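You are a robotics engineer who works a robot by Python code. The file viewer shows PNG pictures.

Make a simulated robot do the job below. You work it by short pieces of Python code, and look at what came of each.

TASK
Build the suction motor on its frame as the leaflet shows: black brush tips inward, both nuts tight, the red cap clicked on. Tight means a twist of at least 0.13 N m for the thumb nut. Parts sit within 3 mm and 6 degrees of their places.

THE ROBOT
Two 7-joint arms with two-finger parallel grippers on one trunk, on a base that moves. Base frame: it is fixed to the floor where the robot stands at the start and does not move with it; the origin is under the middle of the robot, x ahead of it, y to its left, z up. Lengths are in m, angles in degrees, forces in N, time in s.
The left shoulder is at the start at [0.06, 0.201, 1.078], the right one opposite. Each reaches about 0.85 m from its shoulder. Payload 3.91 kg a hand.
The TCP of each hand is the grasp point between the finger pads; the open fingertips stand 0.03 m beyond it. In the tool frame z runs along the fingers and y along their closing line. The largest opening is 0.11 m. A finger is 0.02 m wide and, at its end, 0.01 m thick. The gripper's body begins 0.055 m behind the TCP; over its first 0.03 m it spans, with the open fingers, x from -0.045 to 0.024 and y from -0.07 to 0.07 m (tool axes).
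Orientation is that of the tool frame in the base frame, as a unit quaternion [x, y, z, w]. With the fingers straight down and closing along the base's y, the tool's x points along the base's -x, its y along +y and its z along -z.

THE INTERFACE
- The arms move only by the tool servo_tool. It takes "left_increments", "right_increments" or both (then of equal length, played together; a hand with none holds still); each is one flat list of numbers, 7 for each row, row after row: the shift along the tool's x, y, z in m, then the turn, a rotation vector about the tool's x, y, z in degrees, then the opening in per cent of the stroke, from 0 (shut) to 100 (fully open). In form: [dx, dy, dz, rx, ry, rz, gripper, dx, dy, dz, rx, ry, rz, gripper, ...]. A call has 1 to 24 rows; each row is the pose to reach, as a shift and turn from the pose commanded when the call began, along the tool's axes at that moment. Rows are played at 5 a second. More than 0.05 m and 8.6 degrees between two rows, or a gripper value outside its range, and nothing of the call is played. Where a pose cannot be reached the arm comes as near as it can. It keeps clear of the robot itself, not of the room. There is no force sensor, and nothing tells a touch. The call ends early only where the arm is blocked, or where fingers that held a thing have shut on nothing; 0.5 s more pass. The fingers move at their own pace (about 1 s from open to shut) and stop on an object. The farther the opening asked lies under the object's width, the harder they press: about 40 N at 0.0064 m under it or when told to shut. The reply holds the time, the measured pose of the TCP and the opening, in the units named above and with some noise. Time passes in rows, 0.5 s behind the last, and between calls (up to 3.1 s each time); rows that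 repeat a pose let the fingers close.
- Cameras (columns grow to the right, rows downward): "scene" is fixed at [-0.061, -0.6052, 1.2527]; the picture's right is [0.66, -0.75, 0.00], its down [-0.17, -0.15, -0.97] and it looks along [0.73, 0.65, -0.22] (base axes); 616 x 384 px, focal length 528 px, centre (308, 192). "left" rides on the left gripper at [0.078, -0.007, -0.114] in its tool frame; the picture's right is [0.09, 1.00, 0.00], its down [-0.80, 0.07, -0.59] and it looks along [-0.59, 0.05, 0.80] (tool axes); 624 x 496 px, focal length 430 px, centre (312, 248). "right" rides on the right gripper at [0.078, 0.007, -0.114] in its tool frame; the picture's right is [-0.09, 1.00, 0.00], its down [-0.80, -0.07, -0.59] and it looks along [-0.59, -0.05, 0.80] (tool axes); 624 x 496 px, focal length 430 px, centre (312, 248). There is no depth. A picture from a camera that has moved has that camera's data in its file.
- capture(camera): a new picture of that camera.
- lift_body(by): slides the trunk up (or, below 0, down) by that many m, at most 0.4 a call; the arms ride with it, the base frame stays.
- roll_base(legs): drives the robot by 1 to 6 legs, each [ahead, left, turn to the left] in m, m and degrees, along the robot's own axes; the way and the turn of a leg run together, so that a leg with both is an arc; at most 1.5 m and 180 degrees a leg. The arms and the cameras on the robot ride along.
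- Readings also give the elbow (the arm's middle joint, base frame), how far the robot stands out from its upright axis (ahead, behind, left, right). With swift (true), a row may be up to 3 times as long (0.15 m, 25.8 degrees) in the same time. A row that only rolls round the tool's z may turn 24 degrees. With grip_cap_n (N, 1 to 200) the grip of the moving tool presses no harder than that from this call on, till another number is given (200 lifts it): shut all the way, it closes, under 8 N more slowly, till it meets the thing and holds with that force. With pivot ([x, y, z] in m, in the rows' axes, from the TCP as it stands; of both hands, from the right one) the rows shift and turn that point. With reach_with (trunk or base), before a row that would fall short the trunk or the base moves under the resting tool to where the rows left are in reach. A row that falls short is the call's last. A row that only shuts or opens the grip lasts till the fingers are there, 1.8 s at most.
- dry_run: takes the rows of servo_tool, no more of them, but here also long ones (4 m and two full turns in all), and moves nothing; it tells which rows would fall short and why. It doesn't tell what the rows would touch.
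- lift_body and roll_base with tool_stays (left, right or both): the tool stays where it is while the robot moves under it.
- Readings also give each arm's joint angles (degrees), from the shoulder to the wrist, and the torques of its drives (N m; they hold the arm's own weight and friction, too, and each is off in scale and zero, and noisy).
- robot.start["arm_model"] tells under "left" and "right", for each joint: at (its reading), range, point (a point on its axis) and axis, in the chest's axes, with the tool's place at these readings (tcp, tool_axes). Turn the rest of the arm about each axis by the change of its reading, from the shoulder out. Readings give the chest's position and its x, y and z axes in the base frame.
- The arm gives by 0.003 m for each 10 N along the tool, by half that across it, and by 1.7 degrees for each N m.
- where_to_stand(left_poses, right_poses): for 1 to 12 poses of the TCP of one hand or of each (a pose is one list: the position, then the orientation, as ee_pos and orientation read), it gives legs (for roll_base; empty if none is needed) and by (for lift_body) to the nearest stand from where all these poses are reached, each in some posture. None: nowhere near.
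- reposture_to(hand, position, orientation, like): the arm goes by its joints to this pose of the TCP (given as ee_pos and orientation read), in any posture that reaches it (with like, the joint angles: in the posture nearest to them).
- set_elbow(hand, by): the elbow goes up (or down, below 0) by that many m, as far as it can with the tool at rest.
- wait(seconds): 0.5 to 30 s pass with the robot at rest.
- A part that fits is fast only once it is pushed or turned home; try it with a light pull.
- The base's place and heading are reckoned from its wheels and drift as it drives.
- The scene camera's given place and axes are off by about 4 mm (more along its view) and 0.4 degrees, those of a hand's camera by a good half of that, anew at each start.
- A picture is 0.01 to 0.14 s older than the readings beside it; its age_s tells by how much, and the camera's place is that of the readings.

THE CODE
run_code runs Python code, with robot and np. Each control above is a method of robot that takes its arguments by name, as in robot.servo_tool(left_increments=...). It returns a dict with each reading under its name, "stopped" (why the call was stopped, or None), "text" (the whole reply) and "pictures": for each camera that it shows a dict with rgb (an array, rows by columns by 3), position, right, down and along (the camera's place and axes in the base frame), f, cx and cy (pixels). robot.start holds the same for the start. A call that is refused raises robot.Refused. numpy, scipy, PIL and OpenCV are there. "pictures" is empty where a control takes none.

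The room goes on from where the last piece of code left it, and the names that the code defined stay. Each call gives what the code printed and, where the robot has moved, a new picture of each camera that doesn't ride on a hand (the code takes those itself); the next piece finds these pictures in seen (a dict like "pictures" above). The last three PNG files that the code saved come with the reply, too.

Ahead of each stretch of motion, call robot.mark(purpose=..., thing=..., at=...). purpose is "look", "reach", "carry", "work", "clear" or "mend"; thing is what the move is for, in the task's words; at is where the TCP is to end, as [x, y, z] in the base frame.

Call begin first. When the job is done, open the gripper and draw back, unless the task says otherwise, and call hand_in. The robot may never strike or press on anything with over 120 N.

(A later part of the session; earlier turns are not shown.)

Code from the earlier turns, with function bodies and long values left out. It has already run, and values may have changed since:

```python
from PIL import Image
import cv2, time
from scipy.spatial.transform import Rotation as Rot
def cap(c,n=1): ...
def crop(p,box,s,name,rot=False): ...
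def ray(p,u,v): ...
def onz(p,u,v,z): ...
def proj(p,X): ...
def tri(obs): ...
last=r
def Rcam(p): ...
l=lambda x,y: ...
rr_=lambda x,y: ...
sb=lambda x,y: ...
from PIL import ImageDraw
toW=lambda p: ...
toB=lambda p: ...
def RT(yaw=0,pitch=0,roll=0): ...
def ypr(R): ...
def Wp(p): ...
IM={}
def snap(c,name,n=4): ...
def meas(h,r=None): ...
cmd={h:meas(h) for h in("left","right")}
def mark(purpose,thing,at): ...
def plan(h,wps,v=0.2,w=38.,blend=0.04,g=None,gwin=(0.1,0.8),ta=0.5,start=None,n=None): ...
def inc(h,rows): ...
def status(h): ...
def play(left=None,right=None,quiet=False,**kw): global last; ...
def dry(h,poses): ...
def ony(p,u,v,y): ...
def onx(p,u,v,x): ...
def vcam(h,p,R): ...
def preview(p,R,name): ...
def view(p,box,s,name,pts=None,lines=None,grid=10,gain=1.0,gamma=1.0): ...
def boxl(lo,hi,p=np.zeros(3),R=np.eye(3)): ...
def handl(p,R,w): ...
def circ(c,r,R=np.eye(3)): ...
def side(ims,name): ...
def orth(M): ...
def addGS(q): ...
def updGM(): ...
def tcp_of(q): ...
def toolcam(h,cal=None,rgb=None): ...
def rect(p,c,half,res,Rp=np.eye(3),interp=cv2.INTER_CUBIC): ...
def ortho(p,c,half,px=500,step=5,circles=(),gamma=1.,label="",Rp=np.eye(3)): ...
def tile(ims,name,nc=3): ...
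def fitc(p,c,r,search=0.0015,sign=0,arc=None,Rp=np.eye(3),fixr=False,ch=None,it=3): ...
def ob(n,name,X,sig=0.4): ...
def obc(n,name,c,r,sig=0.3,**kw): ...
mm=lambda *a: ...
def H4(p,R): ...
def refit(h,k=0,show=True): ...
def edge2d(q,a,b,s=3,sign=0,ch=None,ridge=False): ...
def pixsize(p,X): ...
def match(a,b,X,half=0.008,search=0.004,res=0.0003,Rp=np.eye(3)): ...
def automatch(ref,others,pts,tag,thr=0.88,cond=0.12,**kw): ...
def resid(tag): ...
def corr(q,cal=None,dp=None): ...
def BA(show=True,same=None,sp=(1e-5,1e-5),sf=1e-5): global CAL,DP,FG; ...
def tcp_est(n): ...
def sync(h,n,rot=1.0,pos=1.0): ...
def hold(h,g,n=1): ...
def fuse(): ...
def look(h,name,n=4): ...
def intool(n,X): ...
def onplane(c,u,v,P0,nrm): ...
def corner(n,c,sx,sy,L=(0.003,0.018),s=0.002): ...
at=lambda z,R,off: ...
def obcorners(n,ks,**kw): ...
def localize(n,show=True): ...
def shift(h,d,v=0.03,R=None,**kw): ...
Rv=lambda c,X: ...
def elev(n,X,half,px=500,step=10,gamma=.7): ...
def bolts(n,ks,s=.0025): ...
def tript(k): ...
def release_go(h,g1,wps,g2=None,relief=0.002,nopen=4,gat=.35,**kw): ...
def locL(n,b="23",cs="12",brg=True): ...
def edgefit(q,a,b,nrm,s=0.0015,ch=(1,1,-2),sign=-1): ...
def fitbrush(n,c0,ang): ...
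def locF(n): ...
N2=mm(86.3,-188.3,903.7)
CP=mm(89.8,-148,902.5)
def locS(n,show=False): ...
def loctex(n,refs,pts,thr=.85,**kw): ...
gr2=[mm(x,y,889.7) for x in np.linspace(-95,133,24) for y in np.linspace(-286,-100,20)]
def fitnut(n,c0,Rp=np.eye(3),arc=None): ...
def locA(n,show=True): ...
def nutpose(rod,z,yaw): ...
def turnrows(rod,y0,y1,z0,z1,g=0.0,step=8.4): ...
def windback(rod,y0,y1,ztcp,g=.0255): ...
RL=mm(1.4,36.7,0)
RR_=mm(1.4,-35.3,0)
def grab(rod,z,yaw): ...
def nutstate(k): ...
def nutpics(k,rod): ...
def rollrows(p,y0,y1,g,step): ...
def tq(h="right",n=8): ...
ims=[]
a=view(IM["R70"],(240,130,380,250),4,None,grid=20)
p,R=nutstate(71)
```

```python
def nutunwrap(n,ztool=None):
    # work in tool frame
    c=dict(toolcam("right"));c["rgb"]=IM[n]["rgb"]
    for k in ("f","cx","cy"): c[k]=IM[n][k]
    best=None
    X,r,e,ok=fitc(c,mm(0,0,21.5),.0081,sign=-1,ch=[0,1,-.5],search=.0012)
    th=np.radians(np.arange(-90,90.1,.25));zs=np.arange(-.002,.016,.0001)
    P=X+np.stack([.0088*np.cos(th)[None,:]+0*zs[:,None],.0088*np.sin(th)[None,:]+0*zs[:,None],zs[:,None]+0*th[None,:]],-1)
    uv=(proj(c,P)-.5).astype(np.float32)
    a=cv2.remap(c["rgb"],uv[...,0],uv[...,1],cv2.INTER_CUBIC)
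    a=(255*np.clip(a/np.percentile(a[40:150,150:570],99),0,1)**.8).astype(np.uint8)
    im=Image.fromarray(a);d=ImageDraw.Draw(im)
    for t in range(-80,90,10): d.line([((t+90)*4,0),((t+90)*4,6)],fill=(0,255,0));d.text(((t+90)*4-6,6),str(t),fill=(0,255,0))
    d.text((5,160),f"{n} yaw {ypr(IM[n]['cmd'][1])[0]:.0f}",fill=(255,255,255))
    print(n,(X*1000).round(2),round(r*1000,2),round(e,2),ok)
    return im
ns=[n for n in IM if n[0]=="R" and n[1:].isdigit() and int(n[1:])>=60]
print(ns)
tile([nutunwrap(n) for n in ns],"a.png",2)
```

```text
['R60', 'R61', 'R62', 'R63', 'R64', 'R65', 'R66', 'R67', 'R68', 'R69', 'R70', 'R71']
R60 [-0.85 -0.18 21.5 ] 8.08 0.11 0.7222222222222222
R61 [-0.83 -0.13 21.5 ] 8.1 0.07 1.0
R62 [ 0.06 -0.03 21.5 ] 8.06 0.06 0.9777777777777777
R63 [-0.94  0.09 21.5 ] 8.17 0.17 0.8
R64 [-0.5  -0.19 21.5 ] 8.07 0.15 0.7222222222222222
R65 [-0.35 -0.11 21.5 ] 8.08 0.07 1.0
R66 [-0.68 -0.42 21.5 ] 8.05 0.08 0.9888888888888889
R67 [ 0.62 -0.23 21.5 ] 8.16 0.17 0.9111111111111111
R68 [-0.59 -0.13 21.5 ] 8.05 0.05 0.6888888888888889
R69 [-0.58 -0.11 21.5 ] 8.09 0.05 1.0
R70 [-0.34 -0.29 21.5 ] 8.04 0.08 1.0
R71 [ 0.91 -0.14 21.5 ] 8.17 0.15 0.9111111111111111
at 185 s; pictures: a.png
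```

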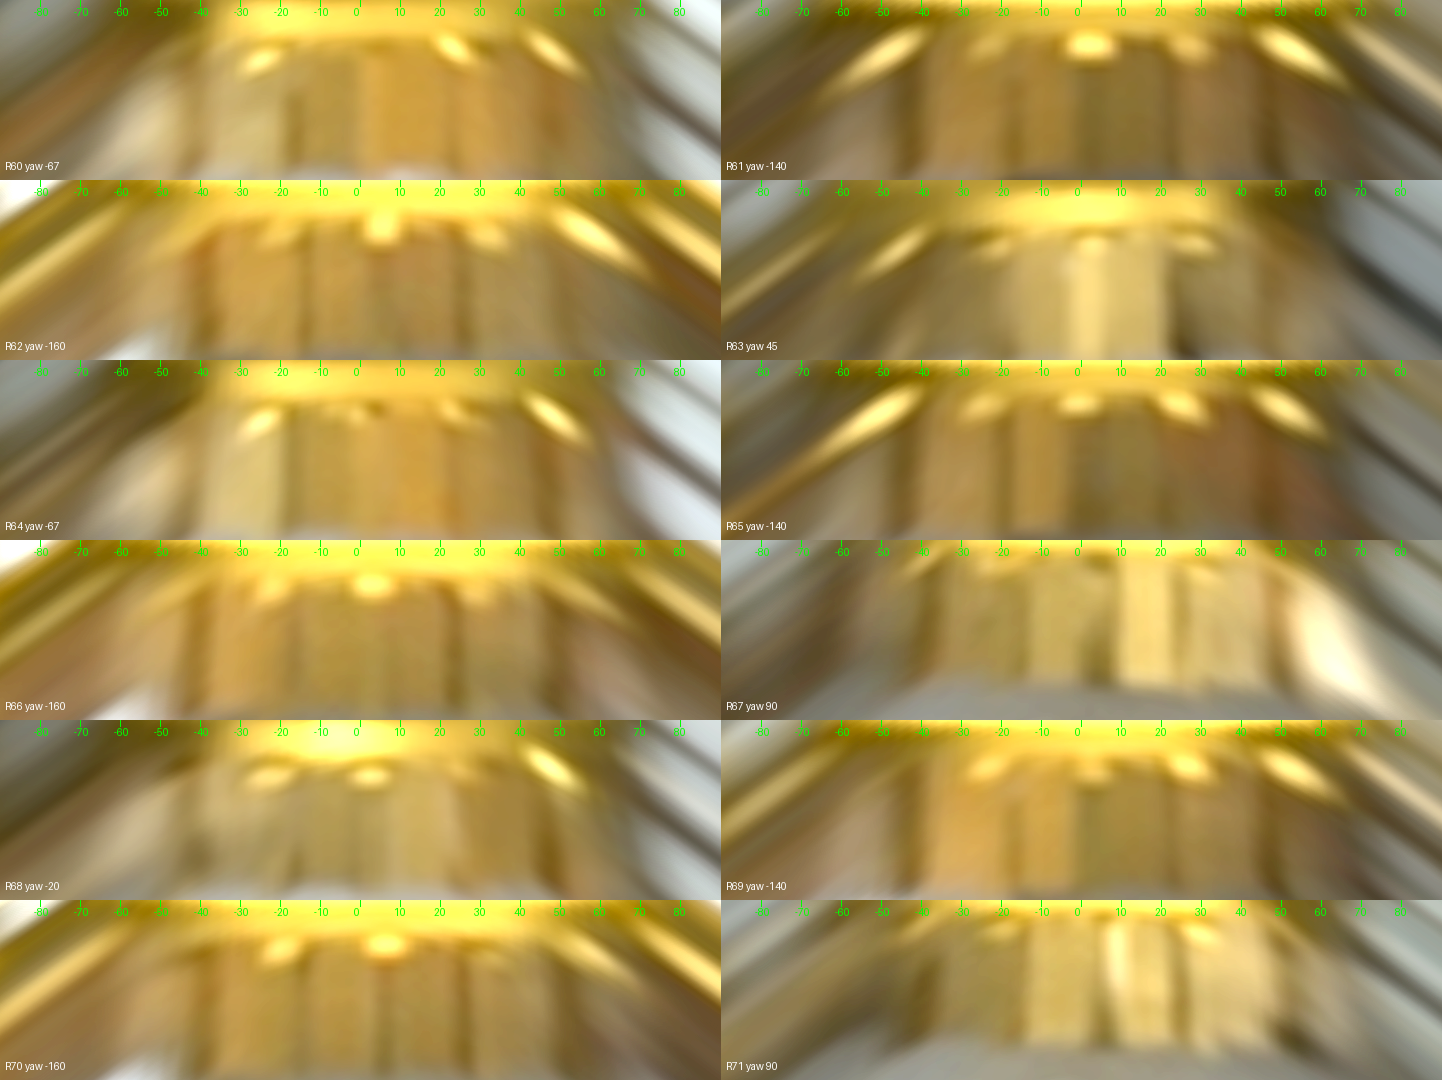

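```python
play(right=rollrows(RL+mm(0,0,1025.4),90,11,0.0,14))
p,R=nutstate(72)
tile(nutpics(72,RL),"a.png",3)
tile([nutunwrap(n) for n in ["R70","R71","R72"]],"b.png",1)
```

```text
t=187.7 right meas [   1.2816   38.5176 1025.6   ] ypr [11.48 -0.23 -0.02] | err [-0.1  1.8  0.2] [ 0.48 -0.23 -0.02] w=17.0
   q [-51.2, 44.4, -25.5, 85.1, 0.4, 64.1, 19.5] tq [-3.7, -12.45, -0.65, -5.76, -0.3, 0.01, -0.03] stopped=None
[R72] tcp [   3.43   37.33 1025.05] ypr [11.38 -0.19 -0.  ] err [ 2.03  0.63 -0.35] [ 0.38 -0.19 -0.  ] w=17.0 cam-ee [0.1 0.5 0.2]
<R72> tcp [   3.15   37.12 1025.28] ypr [11.39 -0.19 -0.  ] dp [-0.19 -0.1  -0.37  0.06  0.03 -0.12] res [-0.6 -0.3  0.6 -0.3  0.1  0.4]
   used ['b2', 'sock', 'brgL']
[L72] tcp [ -71.47  202.27 1085.2 ] ypr [-68.4   36.1    0.26] err [-1.47  2.27  0.2 ] [-0.4   0.1   0.26] w=110.2 cam-ee [ 1.9 -1.4  0.5]
R70 [-0.34 -0.29 21.5 ] 8.04 0.08 1.0
R71 [ 0.91 -0.14 21.5 ] 8.17 0.15 0.9111111111111111
R72 [ 0.82 -0.15 21.5 ] 8.06 0.08 0.6777777777777778
at 188 s; pictures: scene, a.png, b.png
```

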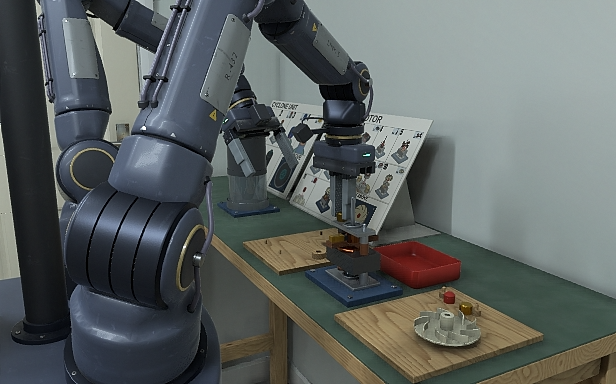

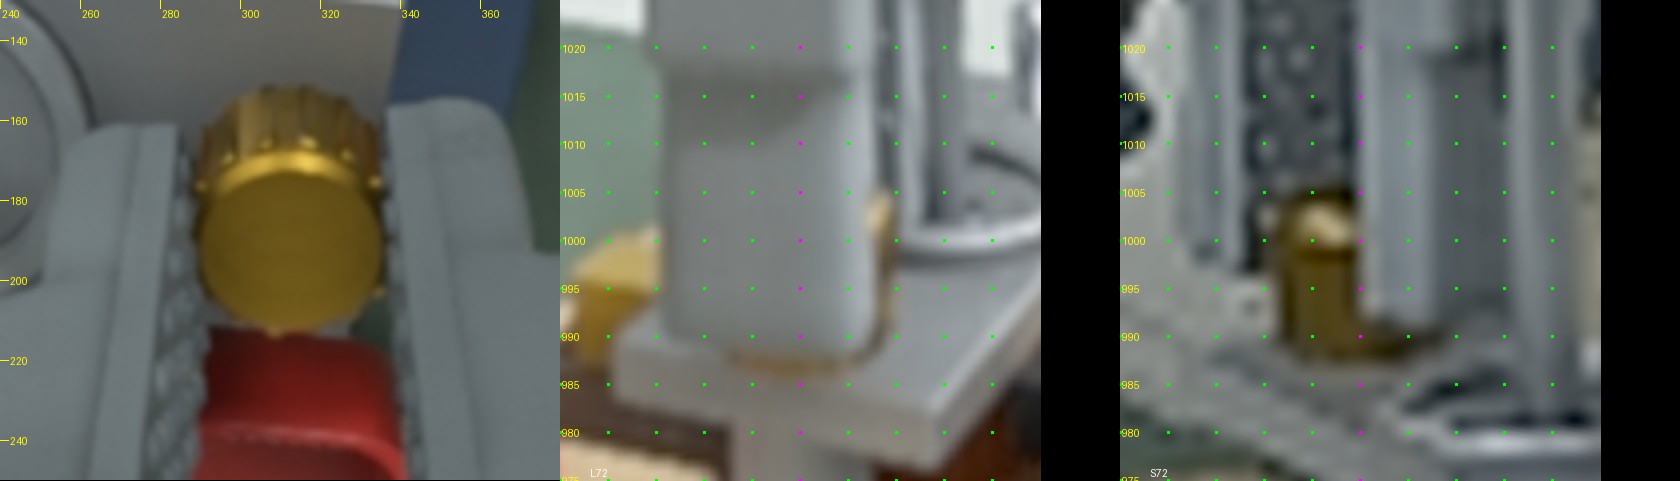

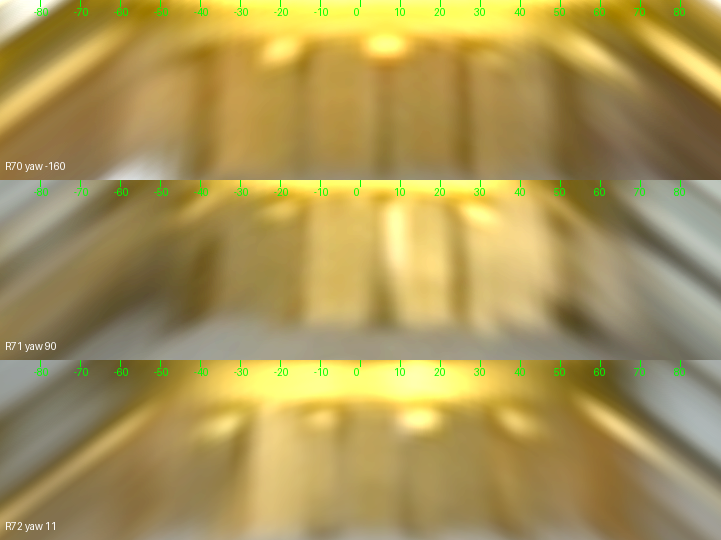

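```python
p0=RL+mm(-0.8,0,1025.4)
rows=[(p0,RT(11),0.0)]+[(p0,RT(y),0.0) for y in (6,-2,-12,-23)]
play(right=rows,grip_cap_n=200)
p,R=nutstate(73)
tile(nutpics(73,RL),"a.png",3)
tile([nutunwrap(n) for n in ["R71","R72","R73"]],"b.png",1)
```

```text
t=189.2 right meas [   1.4608   38.0508 1025.8   ] ypr [-22.94  -0.11  -0.04] | err [0.9 1.4 0.4] [ 0.06 -0.11 -0.04] w=17.0
   q [-56.0, 46.2, -33.4, 85.1, 6.7, 64.3, 49.2] tq [-3.62, -11.89, -0.9, -6.67, 0.02, -0.41, 0.0] stopped=None
[R73] tcp [   3.25   36.38 1025.18] ypr [-23.03  -0.03  -0.02] err [ 2.65 -0.32 -0.22] [-0.03 -0.03 -0.02] w=17.0 cam-ee [-0.6 -0.4  0.1]
<R73> tcp [   3.2    36.35 1025.63] ypr [-22.99  -0.02  -0.04] dp [-0.07  0.22 -0.39 -0.13  0.12 -0.67] res [-0.4  0.8  0.3  0.5  0.1 -0.7  0.  -0.4]
   used ['b1', 'b4', 'sock', 'brgL']
[L73] tcp [ -71.47  202.15 1085.19] ypr [-68.4   36.1    0.26] err [-1.47  2.15  0.19] [-0.4   0.1   0.26] w=110.2 cam-ee [ 2.  -1.3  0.4]
R71 [ 0.91 -0.14 21.5 ] 8.17 0.15 0.9111111111111111
R72 [ 0.82 -0.15 21.5 ] 8.06 0.08 0.6777777777777778
R73 [-0.65 -0.25 21.5 ] 7.6 0.24 0.6777777777777778
at 189 s; pictures: scene, a.png, b.png
```

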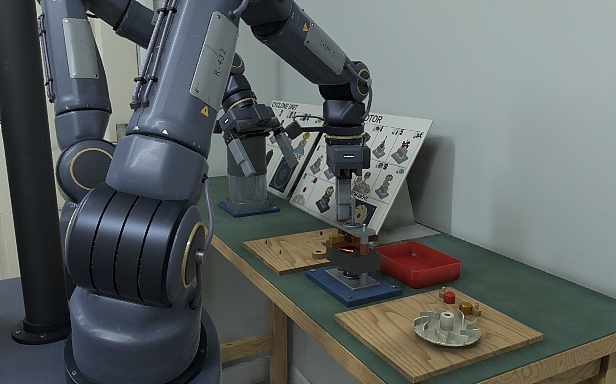

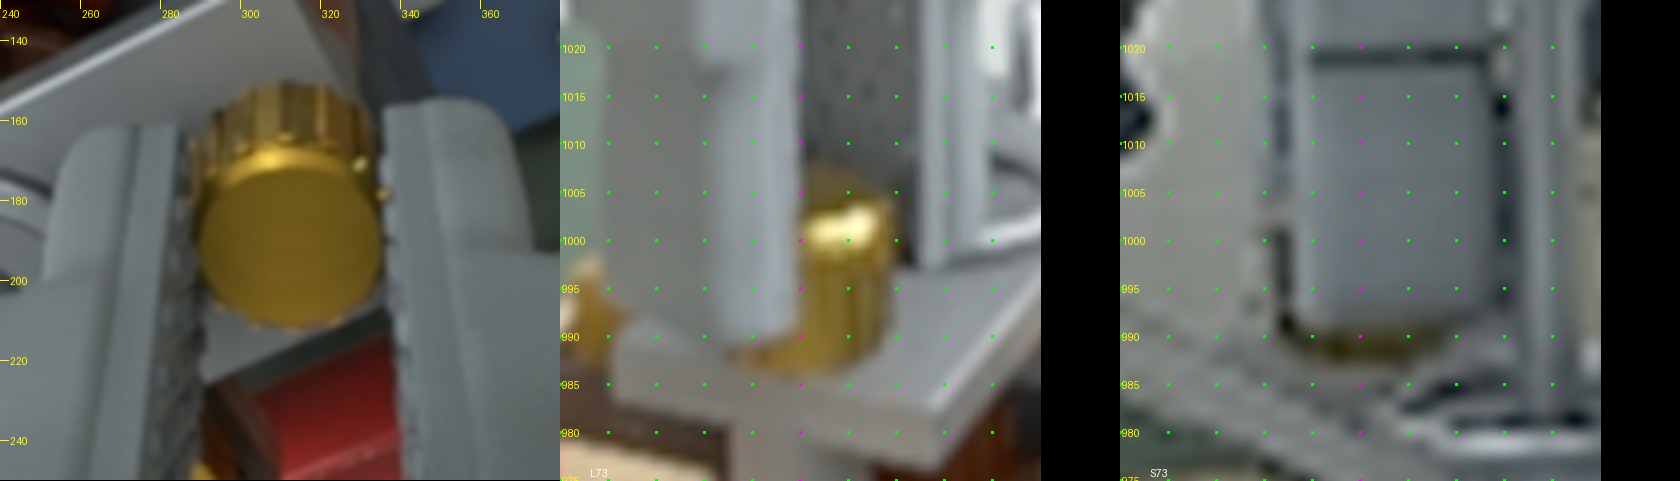

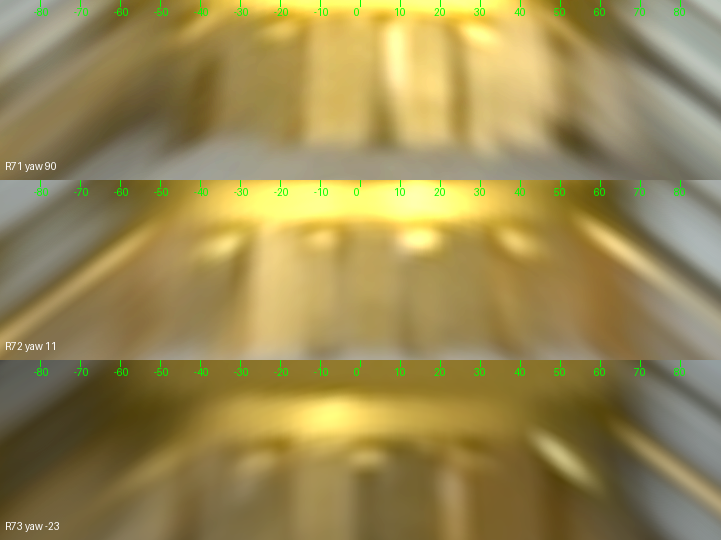

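```python
p0=cmd["right"][0].copy()
play(right=[(p0+mm(0,0,z),RT(-23),0.0) for z in (2,4.5,6)])
p,R=nutstate(74)
tile(nutpics(74,RL),"a.png",3)
```

```text
t=190.3 right meas [   1.8192   37.1173 1028.    ] ypr [-22.94   0.11   0.04] | err [ 1.2  0.4 -3.4] [0.06 0.11 0.04] w=17.1
   q [-56.2, 45.9, -33.5, 85.3, 6.5, 64.3, 49.3] tq [-6.55, -17.39, -0.7, -9.72, 0.06, 0.27, -0.06] stopped=None
[R74] tcp [   3.65   35.95 1026.77] ypr [-22.93   0.06   0.08] err [ 3.05 -0.75 -4.63] [0.07 0.06 0.08] w=17.1 cam-ee [-0.5  0.6 -1.1]
<R74> tcp [   2.94   35.99 1026.72] ypr [-22.9    0.03   0.05] dp [-0.27 -0.5  -0.34  0.42 -0.14 -0.81] res [-0.4  0.6  0.5  0.3  0.4 -0.8 -0.5 -0.6]
   used ['b1', 'b4', 'sock', 'brgL']
[L74] tcp [ -71.07  202.18 1085.29] ypr [-68.4   36.09   0.24] err [-1.07  2.18  0.29] [-0.4   0.09  0.24] w=110.2 cam-ee [ 1.9 -1.3  0.4]
at 190 s; pictures: scene, a.png
```

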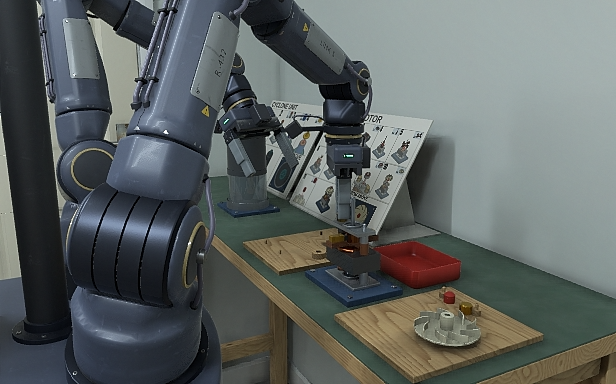

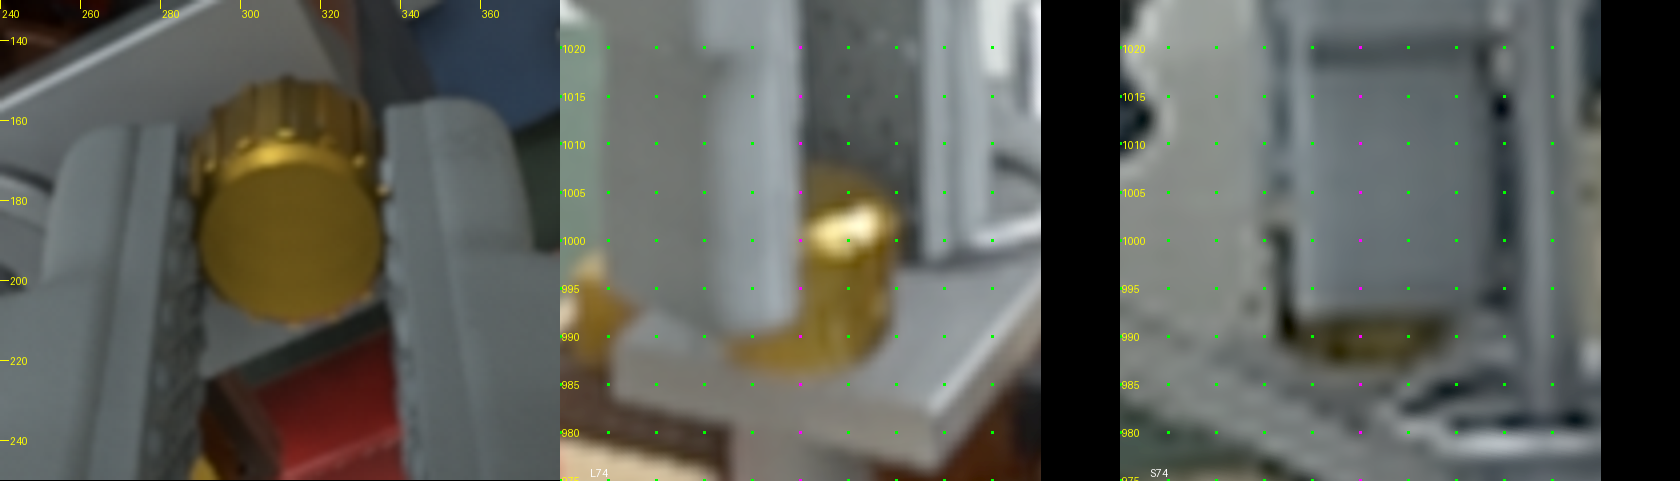

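```python
p,R=nutstate(75)
tile([view(IM[n],(270,135,355,225),6,None,grid=10) for n in ["R73","R74","R75"]],"a.png",3)
am=robot.start["arm_model"]["right"];print(am)
print([k for k in IM["R75"]],IM["R75"].get("age_s"))
print(robot.capture(camera="scene")["text"])
```

```text
[R75] tcp [   3.65   35.95 1026.76] ypr [-22.93   0.06   0.08] err [ 3.05 -0.75 -4.64] [0.07 0.06 0.08] w=17.1 cam-ee [-0.5  0.5 -1.1]
<R75> tcp [   2.94   35.99 1026.71] ypr [-22.9    0.03   0.05] dp [-0.27 -0.49 -0.34  0.42 -0.14 -0.82] res [-0.4  0.7  0.5  0.3  0.5 -0.8 -0.5 -0.5]
   used ['b1', 'b4', 'sock', 'brgL']
{'at': [-19.05, 1.89, 9.64, 96.72, -17.82, 91.31, 29.85], 'range': [[-129.0, 129.0], [-84.0, 118.0], [-147.0, 147.0], [2.0, 152.0], [-164.0, 164.0], [-115.0, 115.0], [-172.0, 172.0]], 'point': [[0.059, -0.1461, -0.1509], [0.0588, -0.2013, 0.0003], [0.0619, -0.235, 0.0959], [0.069, -0.3137, 0.3189], [0.1556, -0.264, 0.3213], [0.3395, -0.1584, 0.3263], [0.3396, -0.1584, 0.2563]], 'axis': [[0.001, 0.3428, -0.9394], [-0.3268, 0.8879, 0.3237], [0.0302, -0.3325, 0.9426], [-0.4804, 0.8222, 0.3054], [0.867, 0.4978, 0.0237], [-0.4979, 0.8672, -0.0005], [0.001, 0.0, -1.0]], 'slides': [False, False, False, False, False, False, False], 'tcp': [0.3397, -0.1584, 0.1213], 'tool_axes': [[-1.0, -0.0001, -0.001], [-0.0001, 1.0, 0.0], [0.001, 0.0, -1.0]]}
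['position', 'right', 'down', 'along', 'f', 'cx', 'cy', 'age_s', 'rgb', 'r', 'cam', 'raw', 'Rc', 'fused', 'cmd'] 0.034
taken
at 190 s; pictures: a.png
```

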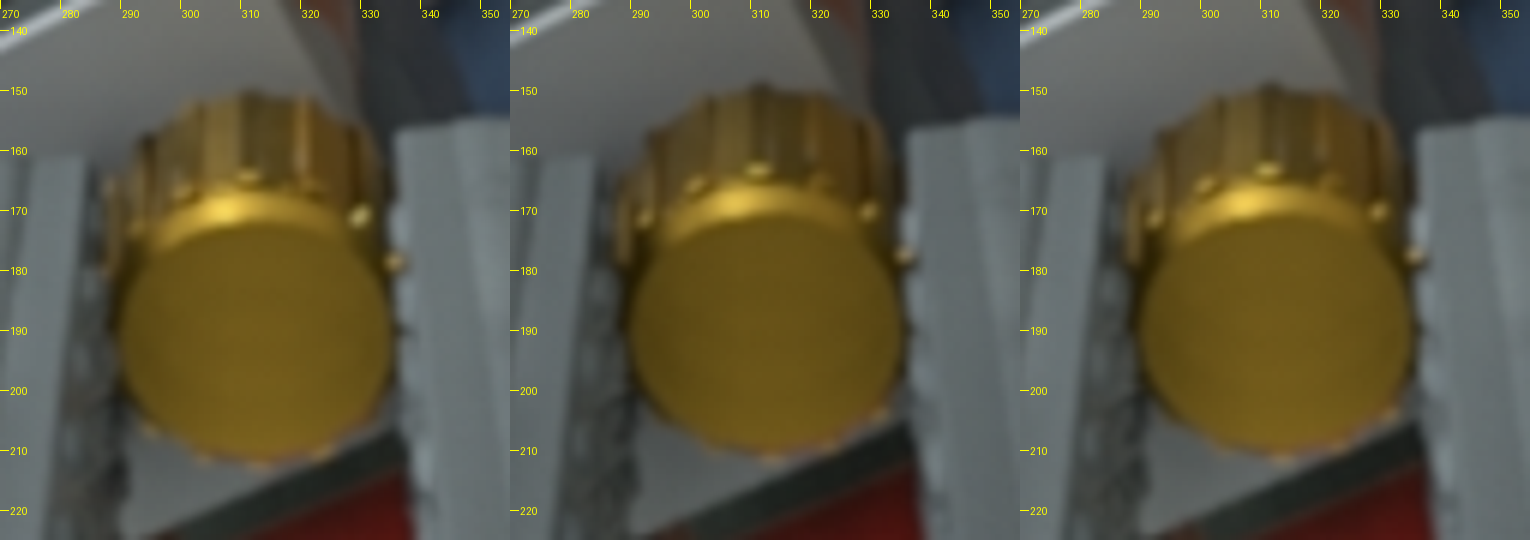

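```python
prev=last
last=robot.wait(seconds=1.0);status("right")
p,R=nutstate(76)
tile([view(IM[n],(270,135,355,225),6,None,grid=10) for n in ["R73","R74","R76"]],"a.png",3)
def jac(h,q):
    am=robot.start["arm_model"][h];P=np.array(am["point"]);A=np.array(am["axis"]);t=np.array(am["tcp"])
    P=P.copy();A=A.copy()
    for i in range(7):
        Rr=Rot.from_rotvec(A[i]/np.linalg.norm(A[i])*np.radians(q[i]-am["at"][i])).as_matrix()
        for j in range(i+1,7): P[j]=P[i]+Rr@(P[j]-P[i]);A[j]=Rr@A[j]
        t=P[i]+Rr@(t-P[i])
    t=t+[0,0,-.026]
    return np.c_[np.cross(A,t-P),A]
J=jac("right",last["right_joint angles"]);print(J.round(3))
ta=np.array([-3.62, -11.89, -0.9, -6.67, 0.02, -0.41, 0.0])
for tb in (prev["right_joint torques"],last["right_joint torques"]):
    print(np.linalg.lstsq(J[:,:3],np.array(tb)-ta,rcond=None)[0].round(1))
```

```text
t=191.3 right meas [  -0.1404   37.7575 1028.8   ] ypr [-22.94   0.11   0.04] | err [-0.7  1.1 -2.6] [0.06 0.11 0.04] w=16.8
   q [-56.2, 45.9, -33.5, 85.3, 6.5, 64.4, 49.3] tq [-6.32, -16.87, -0.43, -9.88, 0.29, -0.06, -0.09] stopped=None
[R76] tcp [   2.32   36.15 1028.05] ypr [-22.93   0.04   0.03] err [ 1.72 -0.55 -3.35] [0.07 0.04 0.03] w=16.8 cam-ee [ 0.7 -0.3 -0.1]
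<R76> tcp [   2.8    36.15 1027.73] ypr [-22.9    0.06   0.02] dp [ 0.19  0.12  0.5  -0.23  0.23 -0.53] res [ 0.3  0.7  0.7  0.4  0.2 -0.5 -0.7 -0.4]
   used ['b1', 'b4', 'sock', 'brgL']
[[ 0.192 -0.365 -0.133  0.001  0.343 -0.939]
 [-0.083  0.012 -0.396 -0.831  0.523  0.19 ]
 [-0.223  0.364 -0.033  0.399  0.322  0.859]
 [-0.305 -0.201 -0.28  -0.479  0.871 -0.104]
 [-0.091  0.187 -0.     0.812  0.395 -0.43 ]
 [-0.208 -0.101 -0.001 -0.438  0.899 -0.002]
 [ 0.     0.     0.     0.003 -0.001 -1.   ]]
[-3.6  0.  14.8]
[-2.3  1.1 13.2]
at 191 s; pictures: scene, a.png
```

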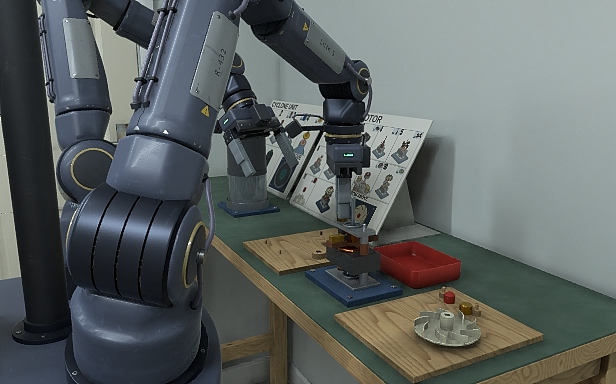

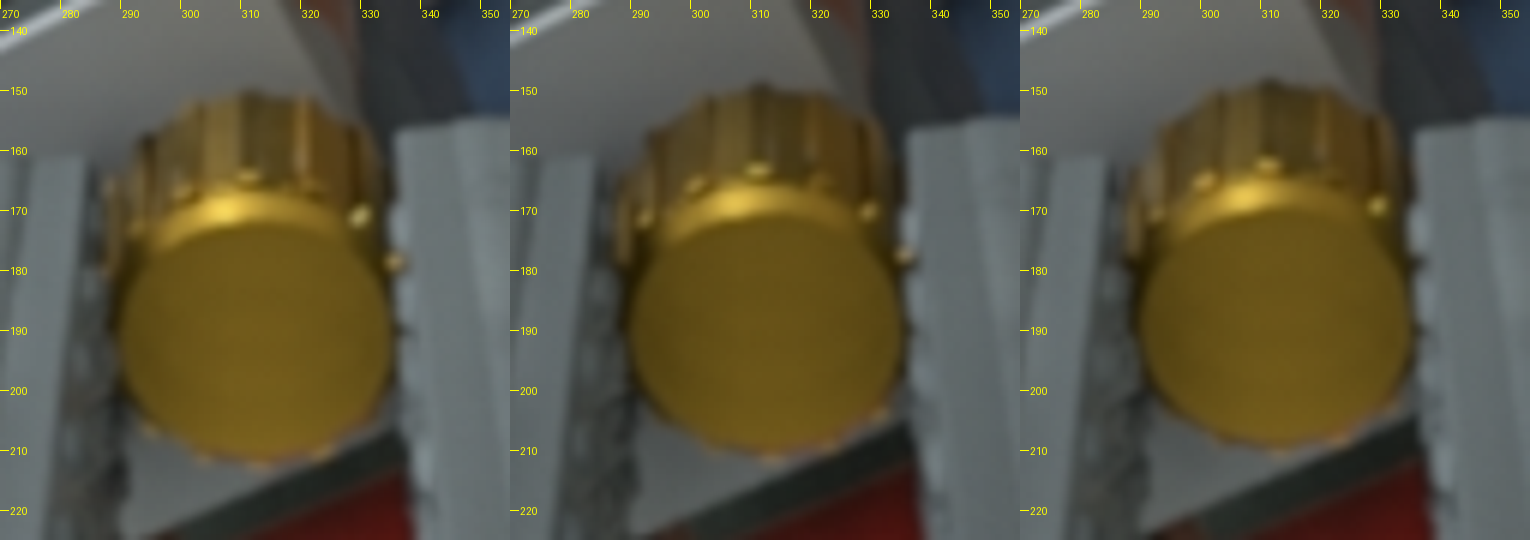

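```python
print(N2,CP)
hv=np.r_[N2[:2],.944]
mark("reach","second thumb nut",np.r_[N2[:2],.926])
p0=cmd["right"][0]
rows=release_go("right",.0255,[(np.r_[p0[:2],1.078],RT(-20),.12),(np.r_[p0[:2]+[.002,-.006],1.100],RT(-5)),(np.r_[N2[:2],1.060],RT(105)),(hv,RT(128),.15)],g2=.033,relief=-.003,nopen=3,gat=.25,blend=[.01,.02,.05])
for r in rows: print((r[0]*1000).round(0),ypr(r[1]).round(0)[0],r[2])
play(right=rows,grip_cap_n=200)
look("right","R77");loctex("R77",["R11","R17","R2"],gr2);localize("R77")
X,r,e,ok=fitnut("R77",np.r_[N2[:2],.9037]);print(X*1000,r,e,ok)
view(IM["R77"],(112,40,512,340),3,"a.png",grid=20)
```

```text
[ 0.0863 -0.1883  0.9037] [ 0.0898 -0.148   0.9025]
[   1.   37. 1028.] -23.0 0.0255
[   1.   37. 1028.] -23.0 0.0255
[   1.   37. 1028.] -23.0 0.0255
[   1.   37. 1033.] -23.0 0.0255
[   1.   37. 1047.] -22.0 0.0255
[   1.   37. 1070.] -21.0 0.0255
[   1.   35. 1085.] -15.0 0.0255
[   3.   30. 1095.] -8.0 0.0255
[   7.   20. 1097.] -0.0 0.0255
[  12.    6. 1096.] 7.0 0.033
[  18.   -9. 1093.] 15.0 0.033
[  23.  -24. 1090.] 22.0 0.033
[  29.  -38. 1087.] 30.0 0.033
[  35.  -53. 1085.] 37.0 0.033
[  40.  -68. 1082.] 45.0 0.033
[  46.  -83. 1079.] 52.0 0.033
[  52.  -98. 1077.] 60.0 0.033
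[  57. -113. 1074.] 67.0 0.033
[  63. -128. 1071.] 75.0 0.033
[  69. -143. 1068.] 82.0 0.033
[  74. -156. 1064.] 90.0 0.033
[  78. -167. 1058.] 97.0 0.033
[  82. -176. 1050.] 104.0 0.033
[  86. -187. 1025.] 112.0 0.033
[  86. -188.  996.] 118.0 0.033
[  86. -188.  968.] 123.0 0.033
[  86. -188.  950.] 127.0 0.033
[  86. -188.  944.] 128.0 0.033
t=197.8 right meas [  86.5346 -187.7597  944.    ] ypr [128.25  -0.34  -0.11] | err [0.2 0.5 0. ] [ 0.25 -0.34 -0.11] w=32.8
   q [-8.4, 41.7, -7.0, 85.3, -18.9, 55.5, -113.5] tq [-4.92, -12.34, 1.86, -5.37, -0.03, -0.14, -0.04] stopped=None
[R77] tcp [  87.85 -189.18  943.06] ypr [128.15  -0.26  -0.09] err [ 1.55 -0.88 -0.94] [ 0.15 -0.26 -0.09] w=32.8 cam-ee [-1.5  0.  -0.5]
tex 12
<R77> tcp [  87.3  -188.82  943.54] ypr [128.17  -0.24  -0.08] dp [ 0.24  0.71 -0.04 -0.42  0.2  -0.12] res [ 0.2 -0.  -0.1  0.2  0.2  0.4 -0.2  0.1 -0.2  0.1 -0.2  0.1  0.   0.3 -0.3  0.2  0.2 -0.8 -0.  -0.   0.3  0.1  0.5  0.7]
[  86.8713 -189.218   903.7   ] 0.008468865515547718 0.128108024769754 0.9666666666666667
at 198 s; pictures: scene, a.png
```

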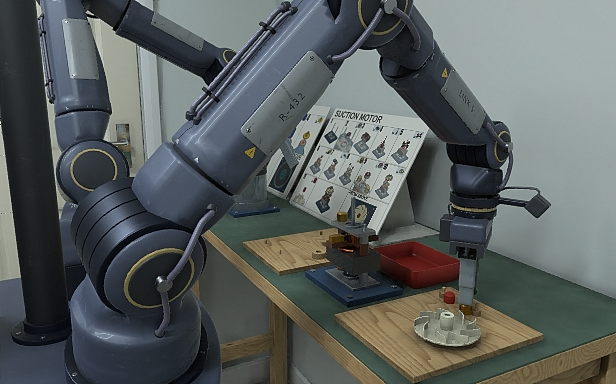

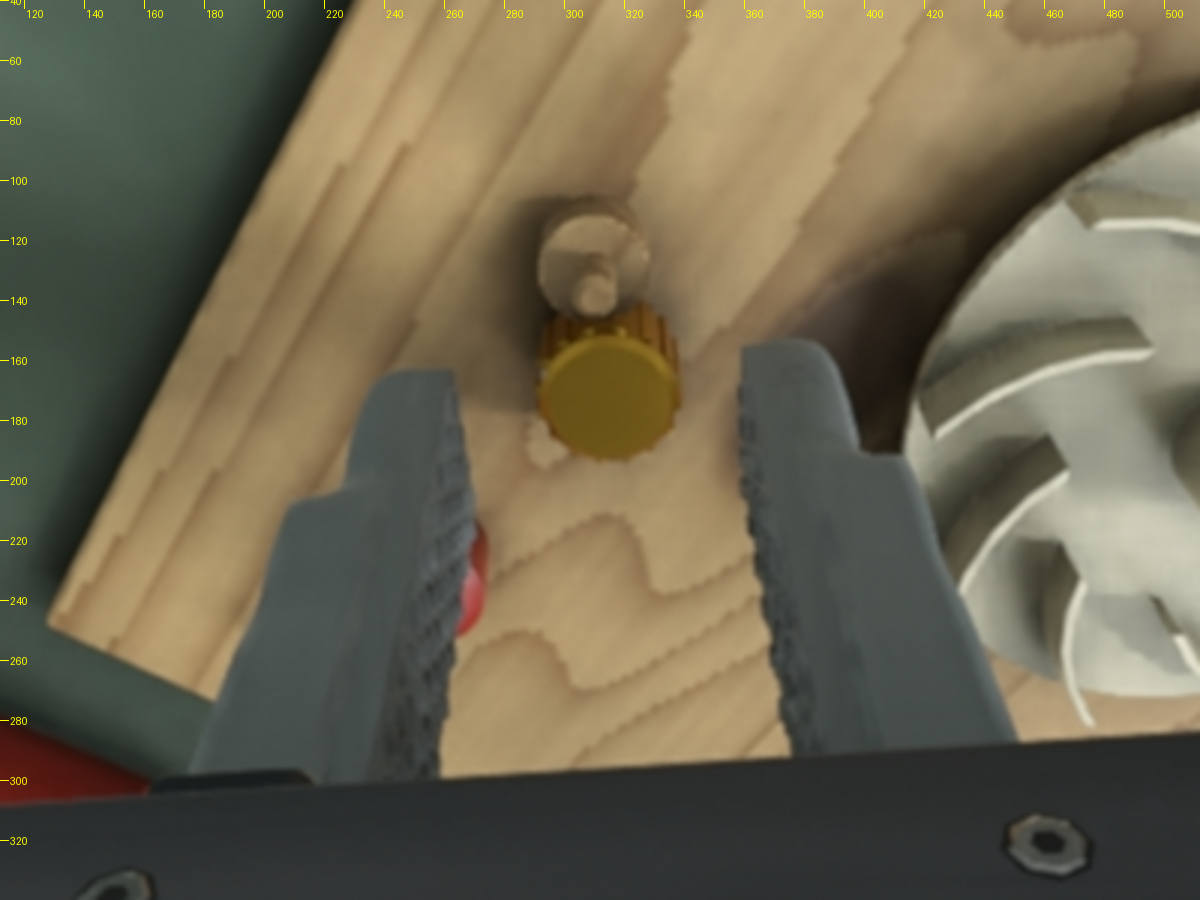

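```python
cands=[]
for n in IM:
    if n[0]!="R":continue
    c=corr(n)
    if (N2-c["position"])@c["along"]<=0:continue
    uv=proj(c,N2).ravel()
    if 15<uv[0]<610 and 15<uv[1]<290: cands.append((np.linalg.norm(N2-c["position"]),n,uv.round()))
cands.sort();print(cands)
ims=[ortho(corr(n),N2,.022,440,5,circles=[(N2[0],N2[1],.0081)],label=n,gamma=.8) for d,n,uv in cands[:8]]
tile(ims,"a.png",4)
```

```text
[(np.float64(0.16650935197511682), 'R13', array([65., 23.])), (np.float64(0.1666580809925458), 'R12', array([65., 20.])), (np.float64(0.17052611948767094), 'R77', array([315., 174.])), (np.float64(0.22270345423417107), 'R3', array([345., 231.])), (np.float64(0.34900728223487937), 'R15', array([ 53., 245.])), (np.float64(0.3624067302069828), 'R14', array([ 63., 232.])), (np.float64(0.37471045239333883), 'R57', array([580., 289.])), (np.float64(0.3813306988588159), 'R20', array([114.,  67.])), (np.float64(0.3813711929237926), 'R21', array([114.,  67.])), (np.float64(0.38145327799381934), 'R24', array([113.,  67.])), (np.float64(0.381463712363109), 'R29', array([113.,  67.])), (np.float64(0.3814748208972267), 'R17', array([113.,  67.])), (np.float64(0.3815066083133008), 'R36', array([113.,  67.])), (np.float64(0.3815309418900152), 'R26', array([114.,  67.])), (np.float64(0.38153217515563825), 'R28', array([114.,  67.])), (np.float64(0.38153956520293497), 'R42', array([113.,  67.])), (np.float64(0.3815584227171345), 'R32', array([114.,  67.])), (np.float64(0.381568228177358), 'R41', array([114.,  67.])), (np.float64(0.38157573949550644), 'R40', array([114.,  67.])), (np.float64(0.38158036275105284), 'R39', array([114.,  67.])), (np.float64(0.3816235303309887), 'R47', array([114.,  68.])), (np.float64(0.3817159553721101), 'R35', array([114.,  67.])), (np.float64(0.3817825054890267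), 'R48', array([114.,  67.])), (np.float64(0.48576569310841555), 'R1', array([295., 226.])), (np.float64(0.486728326290496), 'R2', array([295., 226.]))]
at 198 s; pictures: a.png
```

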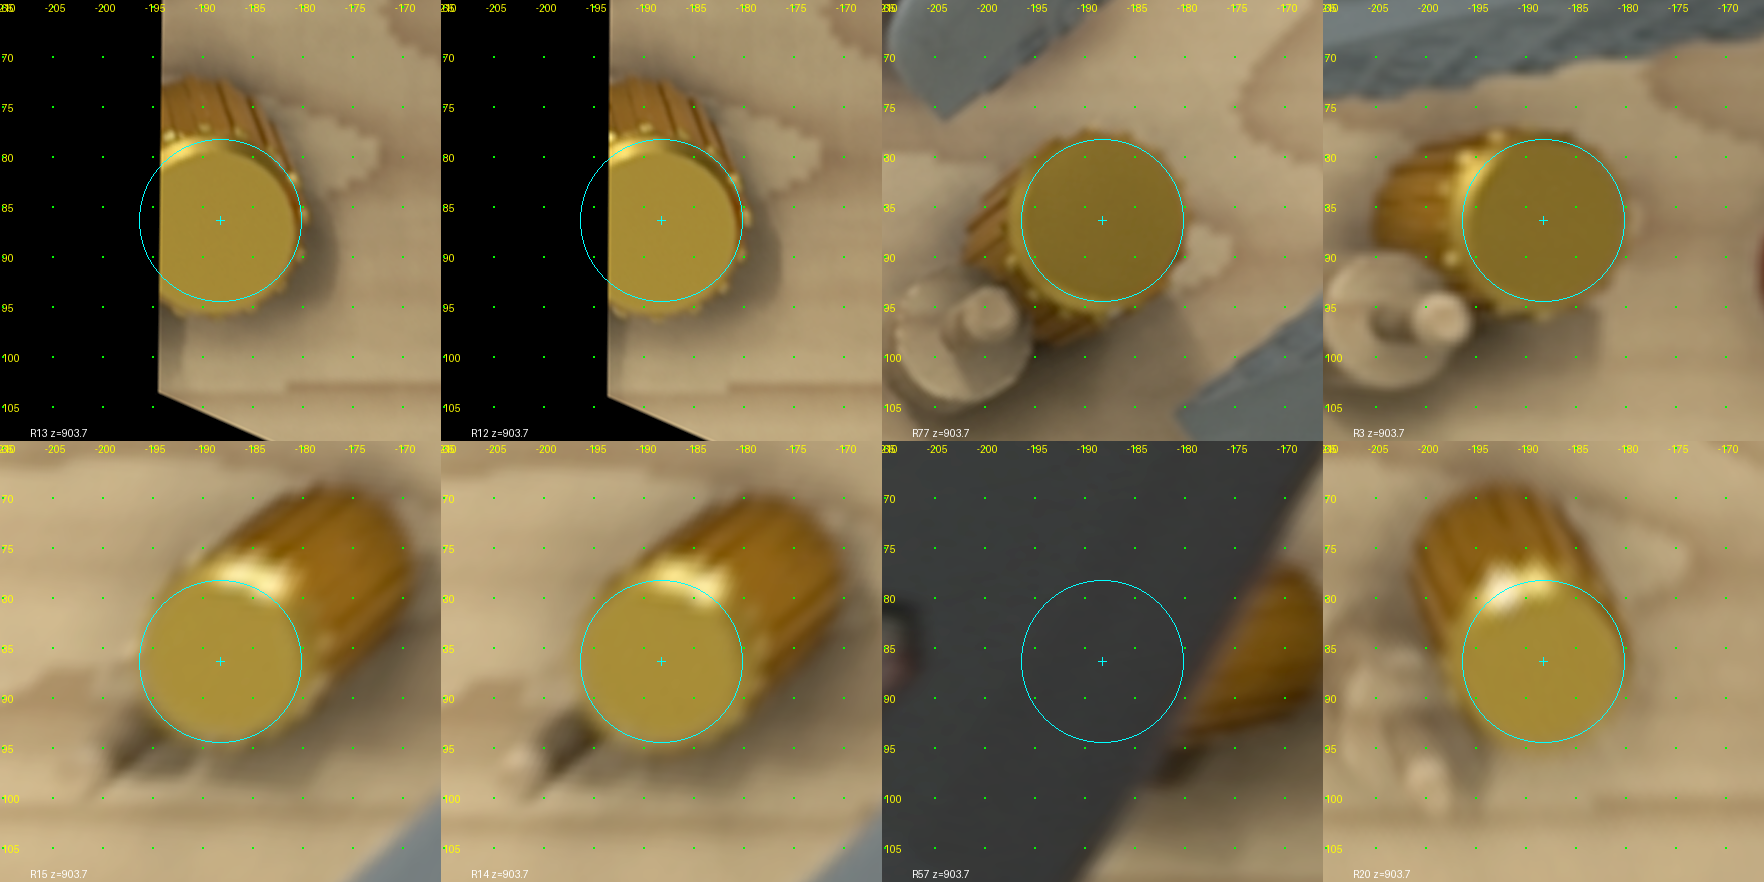

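```python
N2=mm(86.6,-188.6,904.3)
p,R=tcp_est("R77")
shift("right",np.r_[N2[:2],.9255]-p,v=.04)
look("right","R78");loctex("R78",["R77","R11","R17","R2"],gr2);p,R=localize("R78",0);print(p*1000)
X,r,e,ok=fitnut("R78",N2);t=intool("R78",X)*1000;print(X*1000,r,e,ok,t)
ims=[view(IM["R78"],(240,110,380,250),4,None,grid=20)]
if abs(t[0])<1.6 and abs(t[1])<1.6 and e<.25 and 19<t[2]<23.5:
    play(right=hold("right",0.0,4),grip_cap_n=30)
    look("right","R79");loctex("R79",["R77","R11","R17","R2"],gr2);p,R=localize("R79",0);print(p*1000)
    X,r,e,ok=fitnut("R79",N2);t=intool("R79",X)*1000;print(X*1000,r,e,ok,t)
    ims.append(view(IM["R79"],(240,110,380,250),4,None,grid=20))
    ims.append(view(IM["R69"],(240,110,380,250),4,None,grid=20))
tile(ims,"a.png",3)
```

```text
t=198.9 right meas [  84.675  -187.9379  925.5   ] ypr [128.15  -0.32   0.05] | err [-0.9  0.1 -0.5] [ 0.15 -0.32  0.05] w=32.8
   q [-7.9, 43.3, -7.1, 86.1, -19.3, 53.1, -113.1] tq [-5.14, -13.11, 1.74, -4.42, -0.05, -0.15, -0.06] stopped=None
[R78] tcp [  86.71 -188.69  924.89] ypr [127.99  -0.27  -0.02] err [ 1.11 -0.61 -1.07] [-0.01 -0.27 -0.02] w=32.8 cam-ee [-0.1  1.3  0.2]
tex 61
[  86.3575 -187.9279  924.1108]
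[  87.0133 -189.6757  904.3   ] 0.007949736377435615 0.14008622589858477 0.7444444444444445 [ 1.6687  0.648  19.8178]
at 199 s; pictures: scene, a.png
```

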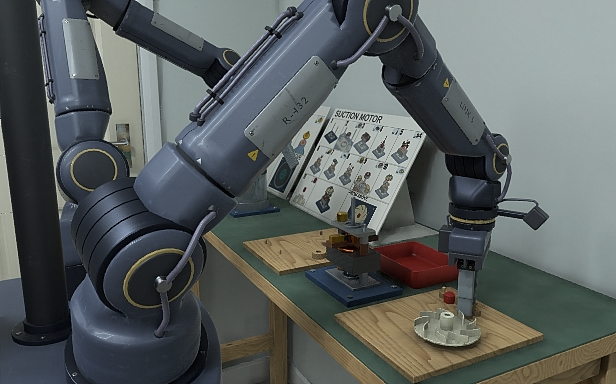

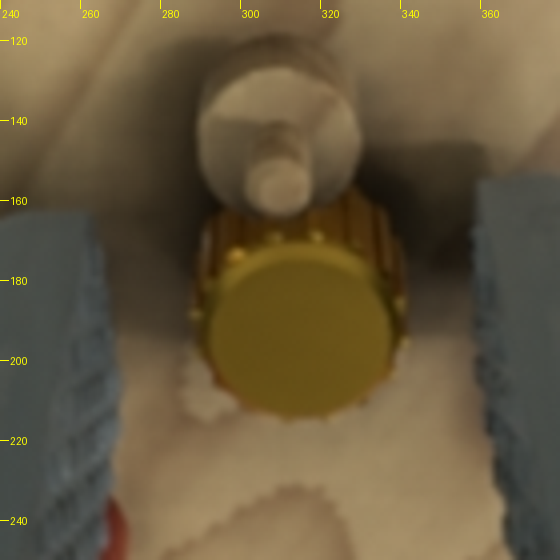

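```python
p0=cmd["right"][0]+mm(.2,-1.0,.4)
play(right=[(p0,cmd["right"][1],0.0)]*5,grip_cap_n=30)
look("right","R79");loctex("R79",["R77","R11","R17","R2"],gr2);p,R=localize("R79",0);print(p*1000)
X,r,e,ok=fitnut("R79",N2);t=intool("R79",X)*1000;print(X*1000,r,e,ok,t)
tile([view(IM[n],(240,110,380,250),4,None,grid=20) for n in ("R78","R79","R69")],"a.png",3)
```

```text
t=200.8 right meas [  85.5869 -187.8021  927.6   ] ypr [127.93  -0.05  -0.32] | err [-0.2  1.3  1.2] [-0.07 -0.05 -0.32] w=16.5
   q [-7.4, 43.2, -6.8, 86.0, -19.0, 53.2, -113.5] tq [-5.9, -12.23, 1.98, -4.84, 0.07, 0.02, -0.06] stopped=None
[R79] tcp [  87.06 -190.15  926.7 ] ypr [127.9    0.06  -0.31] err [ 1.26 -1.07  0.34] [-0.1   0.06 -0.31] w=16.5 cam-ee [-1.2 -1.8 -0.4]
tex 37
[  86.5878 -189.8274  925.2546]
[  86.5513 -189.4468  904.3   ] 0.007815295489428938 0.10870781425131003 0.7666666666666667 [-0.3181 -0.051  20.9556]
at 201 s; pictures: scene, a.png
```

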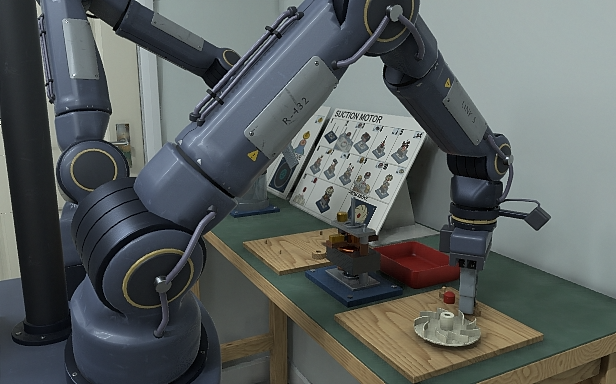

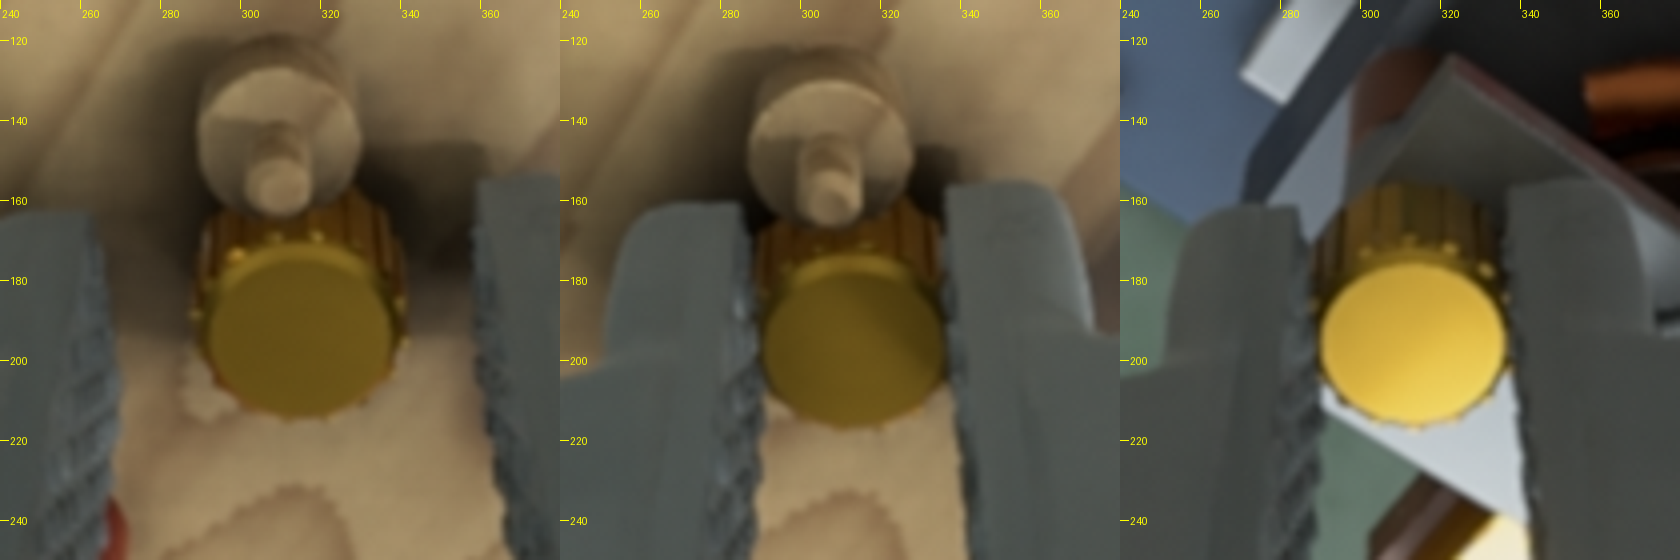

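```python
p0=cmd["right"][0]
wps=[(np.r_[p0[:2],.965],RT(128),.10),(np.r_[p0[:2]+[-.012,.022],1.045],RT(145)),(RR_+mm(0,0,1075),RT(192)),(RR_+mm(0,0,1042),RT(195),.06)]
rows=plan("right",wps,blend=[.015,.04,.025])
dry("right",[(r[0],r[1]) for r in rows][:24])
mark("carry","second thumb nut",RR_+mm(0,0,1028))
play(right=rows)
p,R=nutstate(80)
ims=nutpics(80,RR_);tile(ims,"a.png",3)
nutunwrap("R80")
view(IM["R80"],(112,0,512,300),3,"b.png",grid=20)
```

```text
every row is in reach
t=204.3 right meas [   1.0692  -33.7591 1043.    ] ypr [-165.07   -0.22   -0.13] | err [-0.3  1.5  1. ] [-0.07 -0.22 -0.13] w=16.5
   q [-20.4, 33.6, 11.4, 91.5, -25.4, 68.0, -151.9] tq [-4.07, -10.76, 2.88, -5.55, 0.02, 0.03, -0.11] stopped=None
[R80] tcp [   2.53  -35.21 1042.03] ypr [-165.16   -0.18   -0.07] err [1.13 0.09 0.03] [-0.16 -0.18 -0.07] w=16.5 cam-ee [-1.1 -0.  -0.5]
<R80> tcp [   1.71  -34.73 1042.11] ypr [-165.17   -0.16   -0.09] dp [-0.56  0.57  0.36 -0.53 -0.42 -0.14] res [-0.4  0.4]
   used ['b3']
[L80] tcp [ -71.01  201.29 1085.08] ypr [-68.4   36.09   0.26] err [-1.01  1.29  0.08] [-0.4   0.09  0.26] w=110.2 cam-ee [ 1.1 -0.2  0.8]
R80 [-1.13 -0.04 21.5 ] 8.04 0.05 0.8111111111111111
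at 204 s; pictures: scene, a.png, b.png
```

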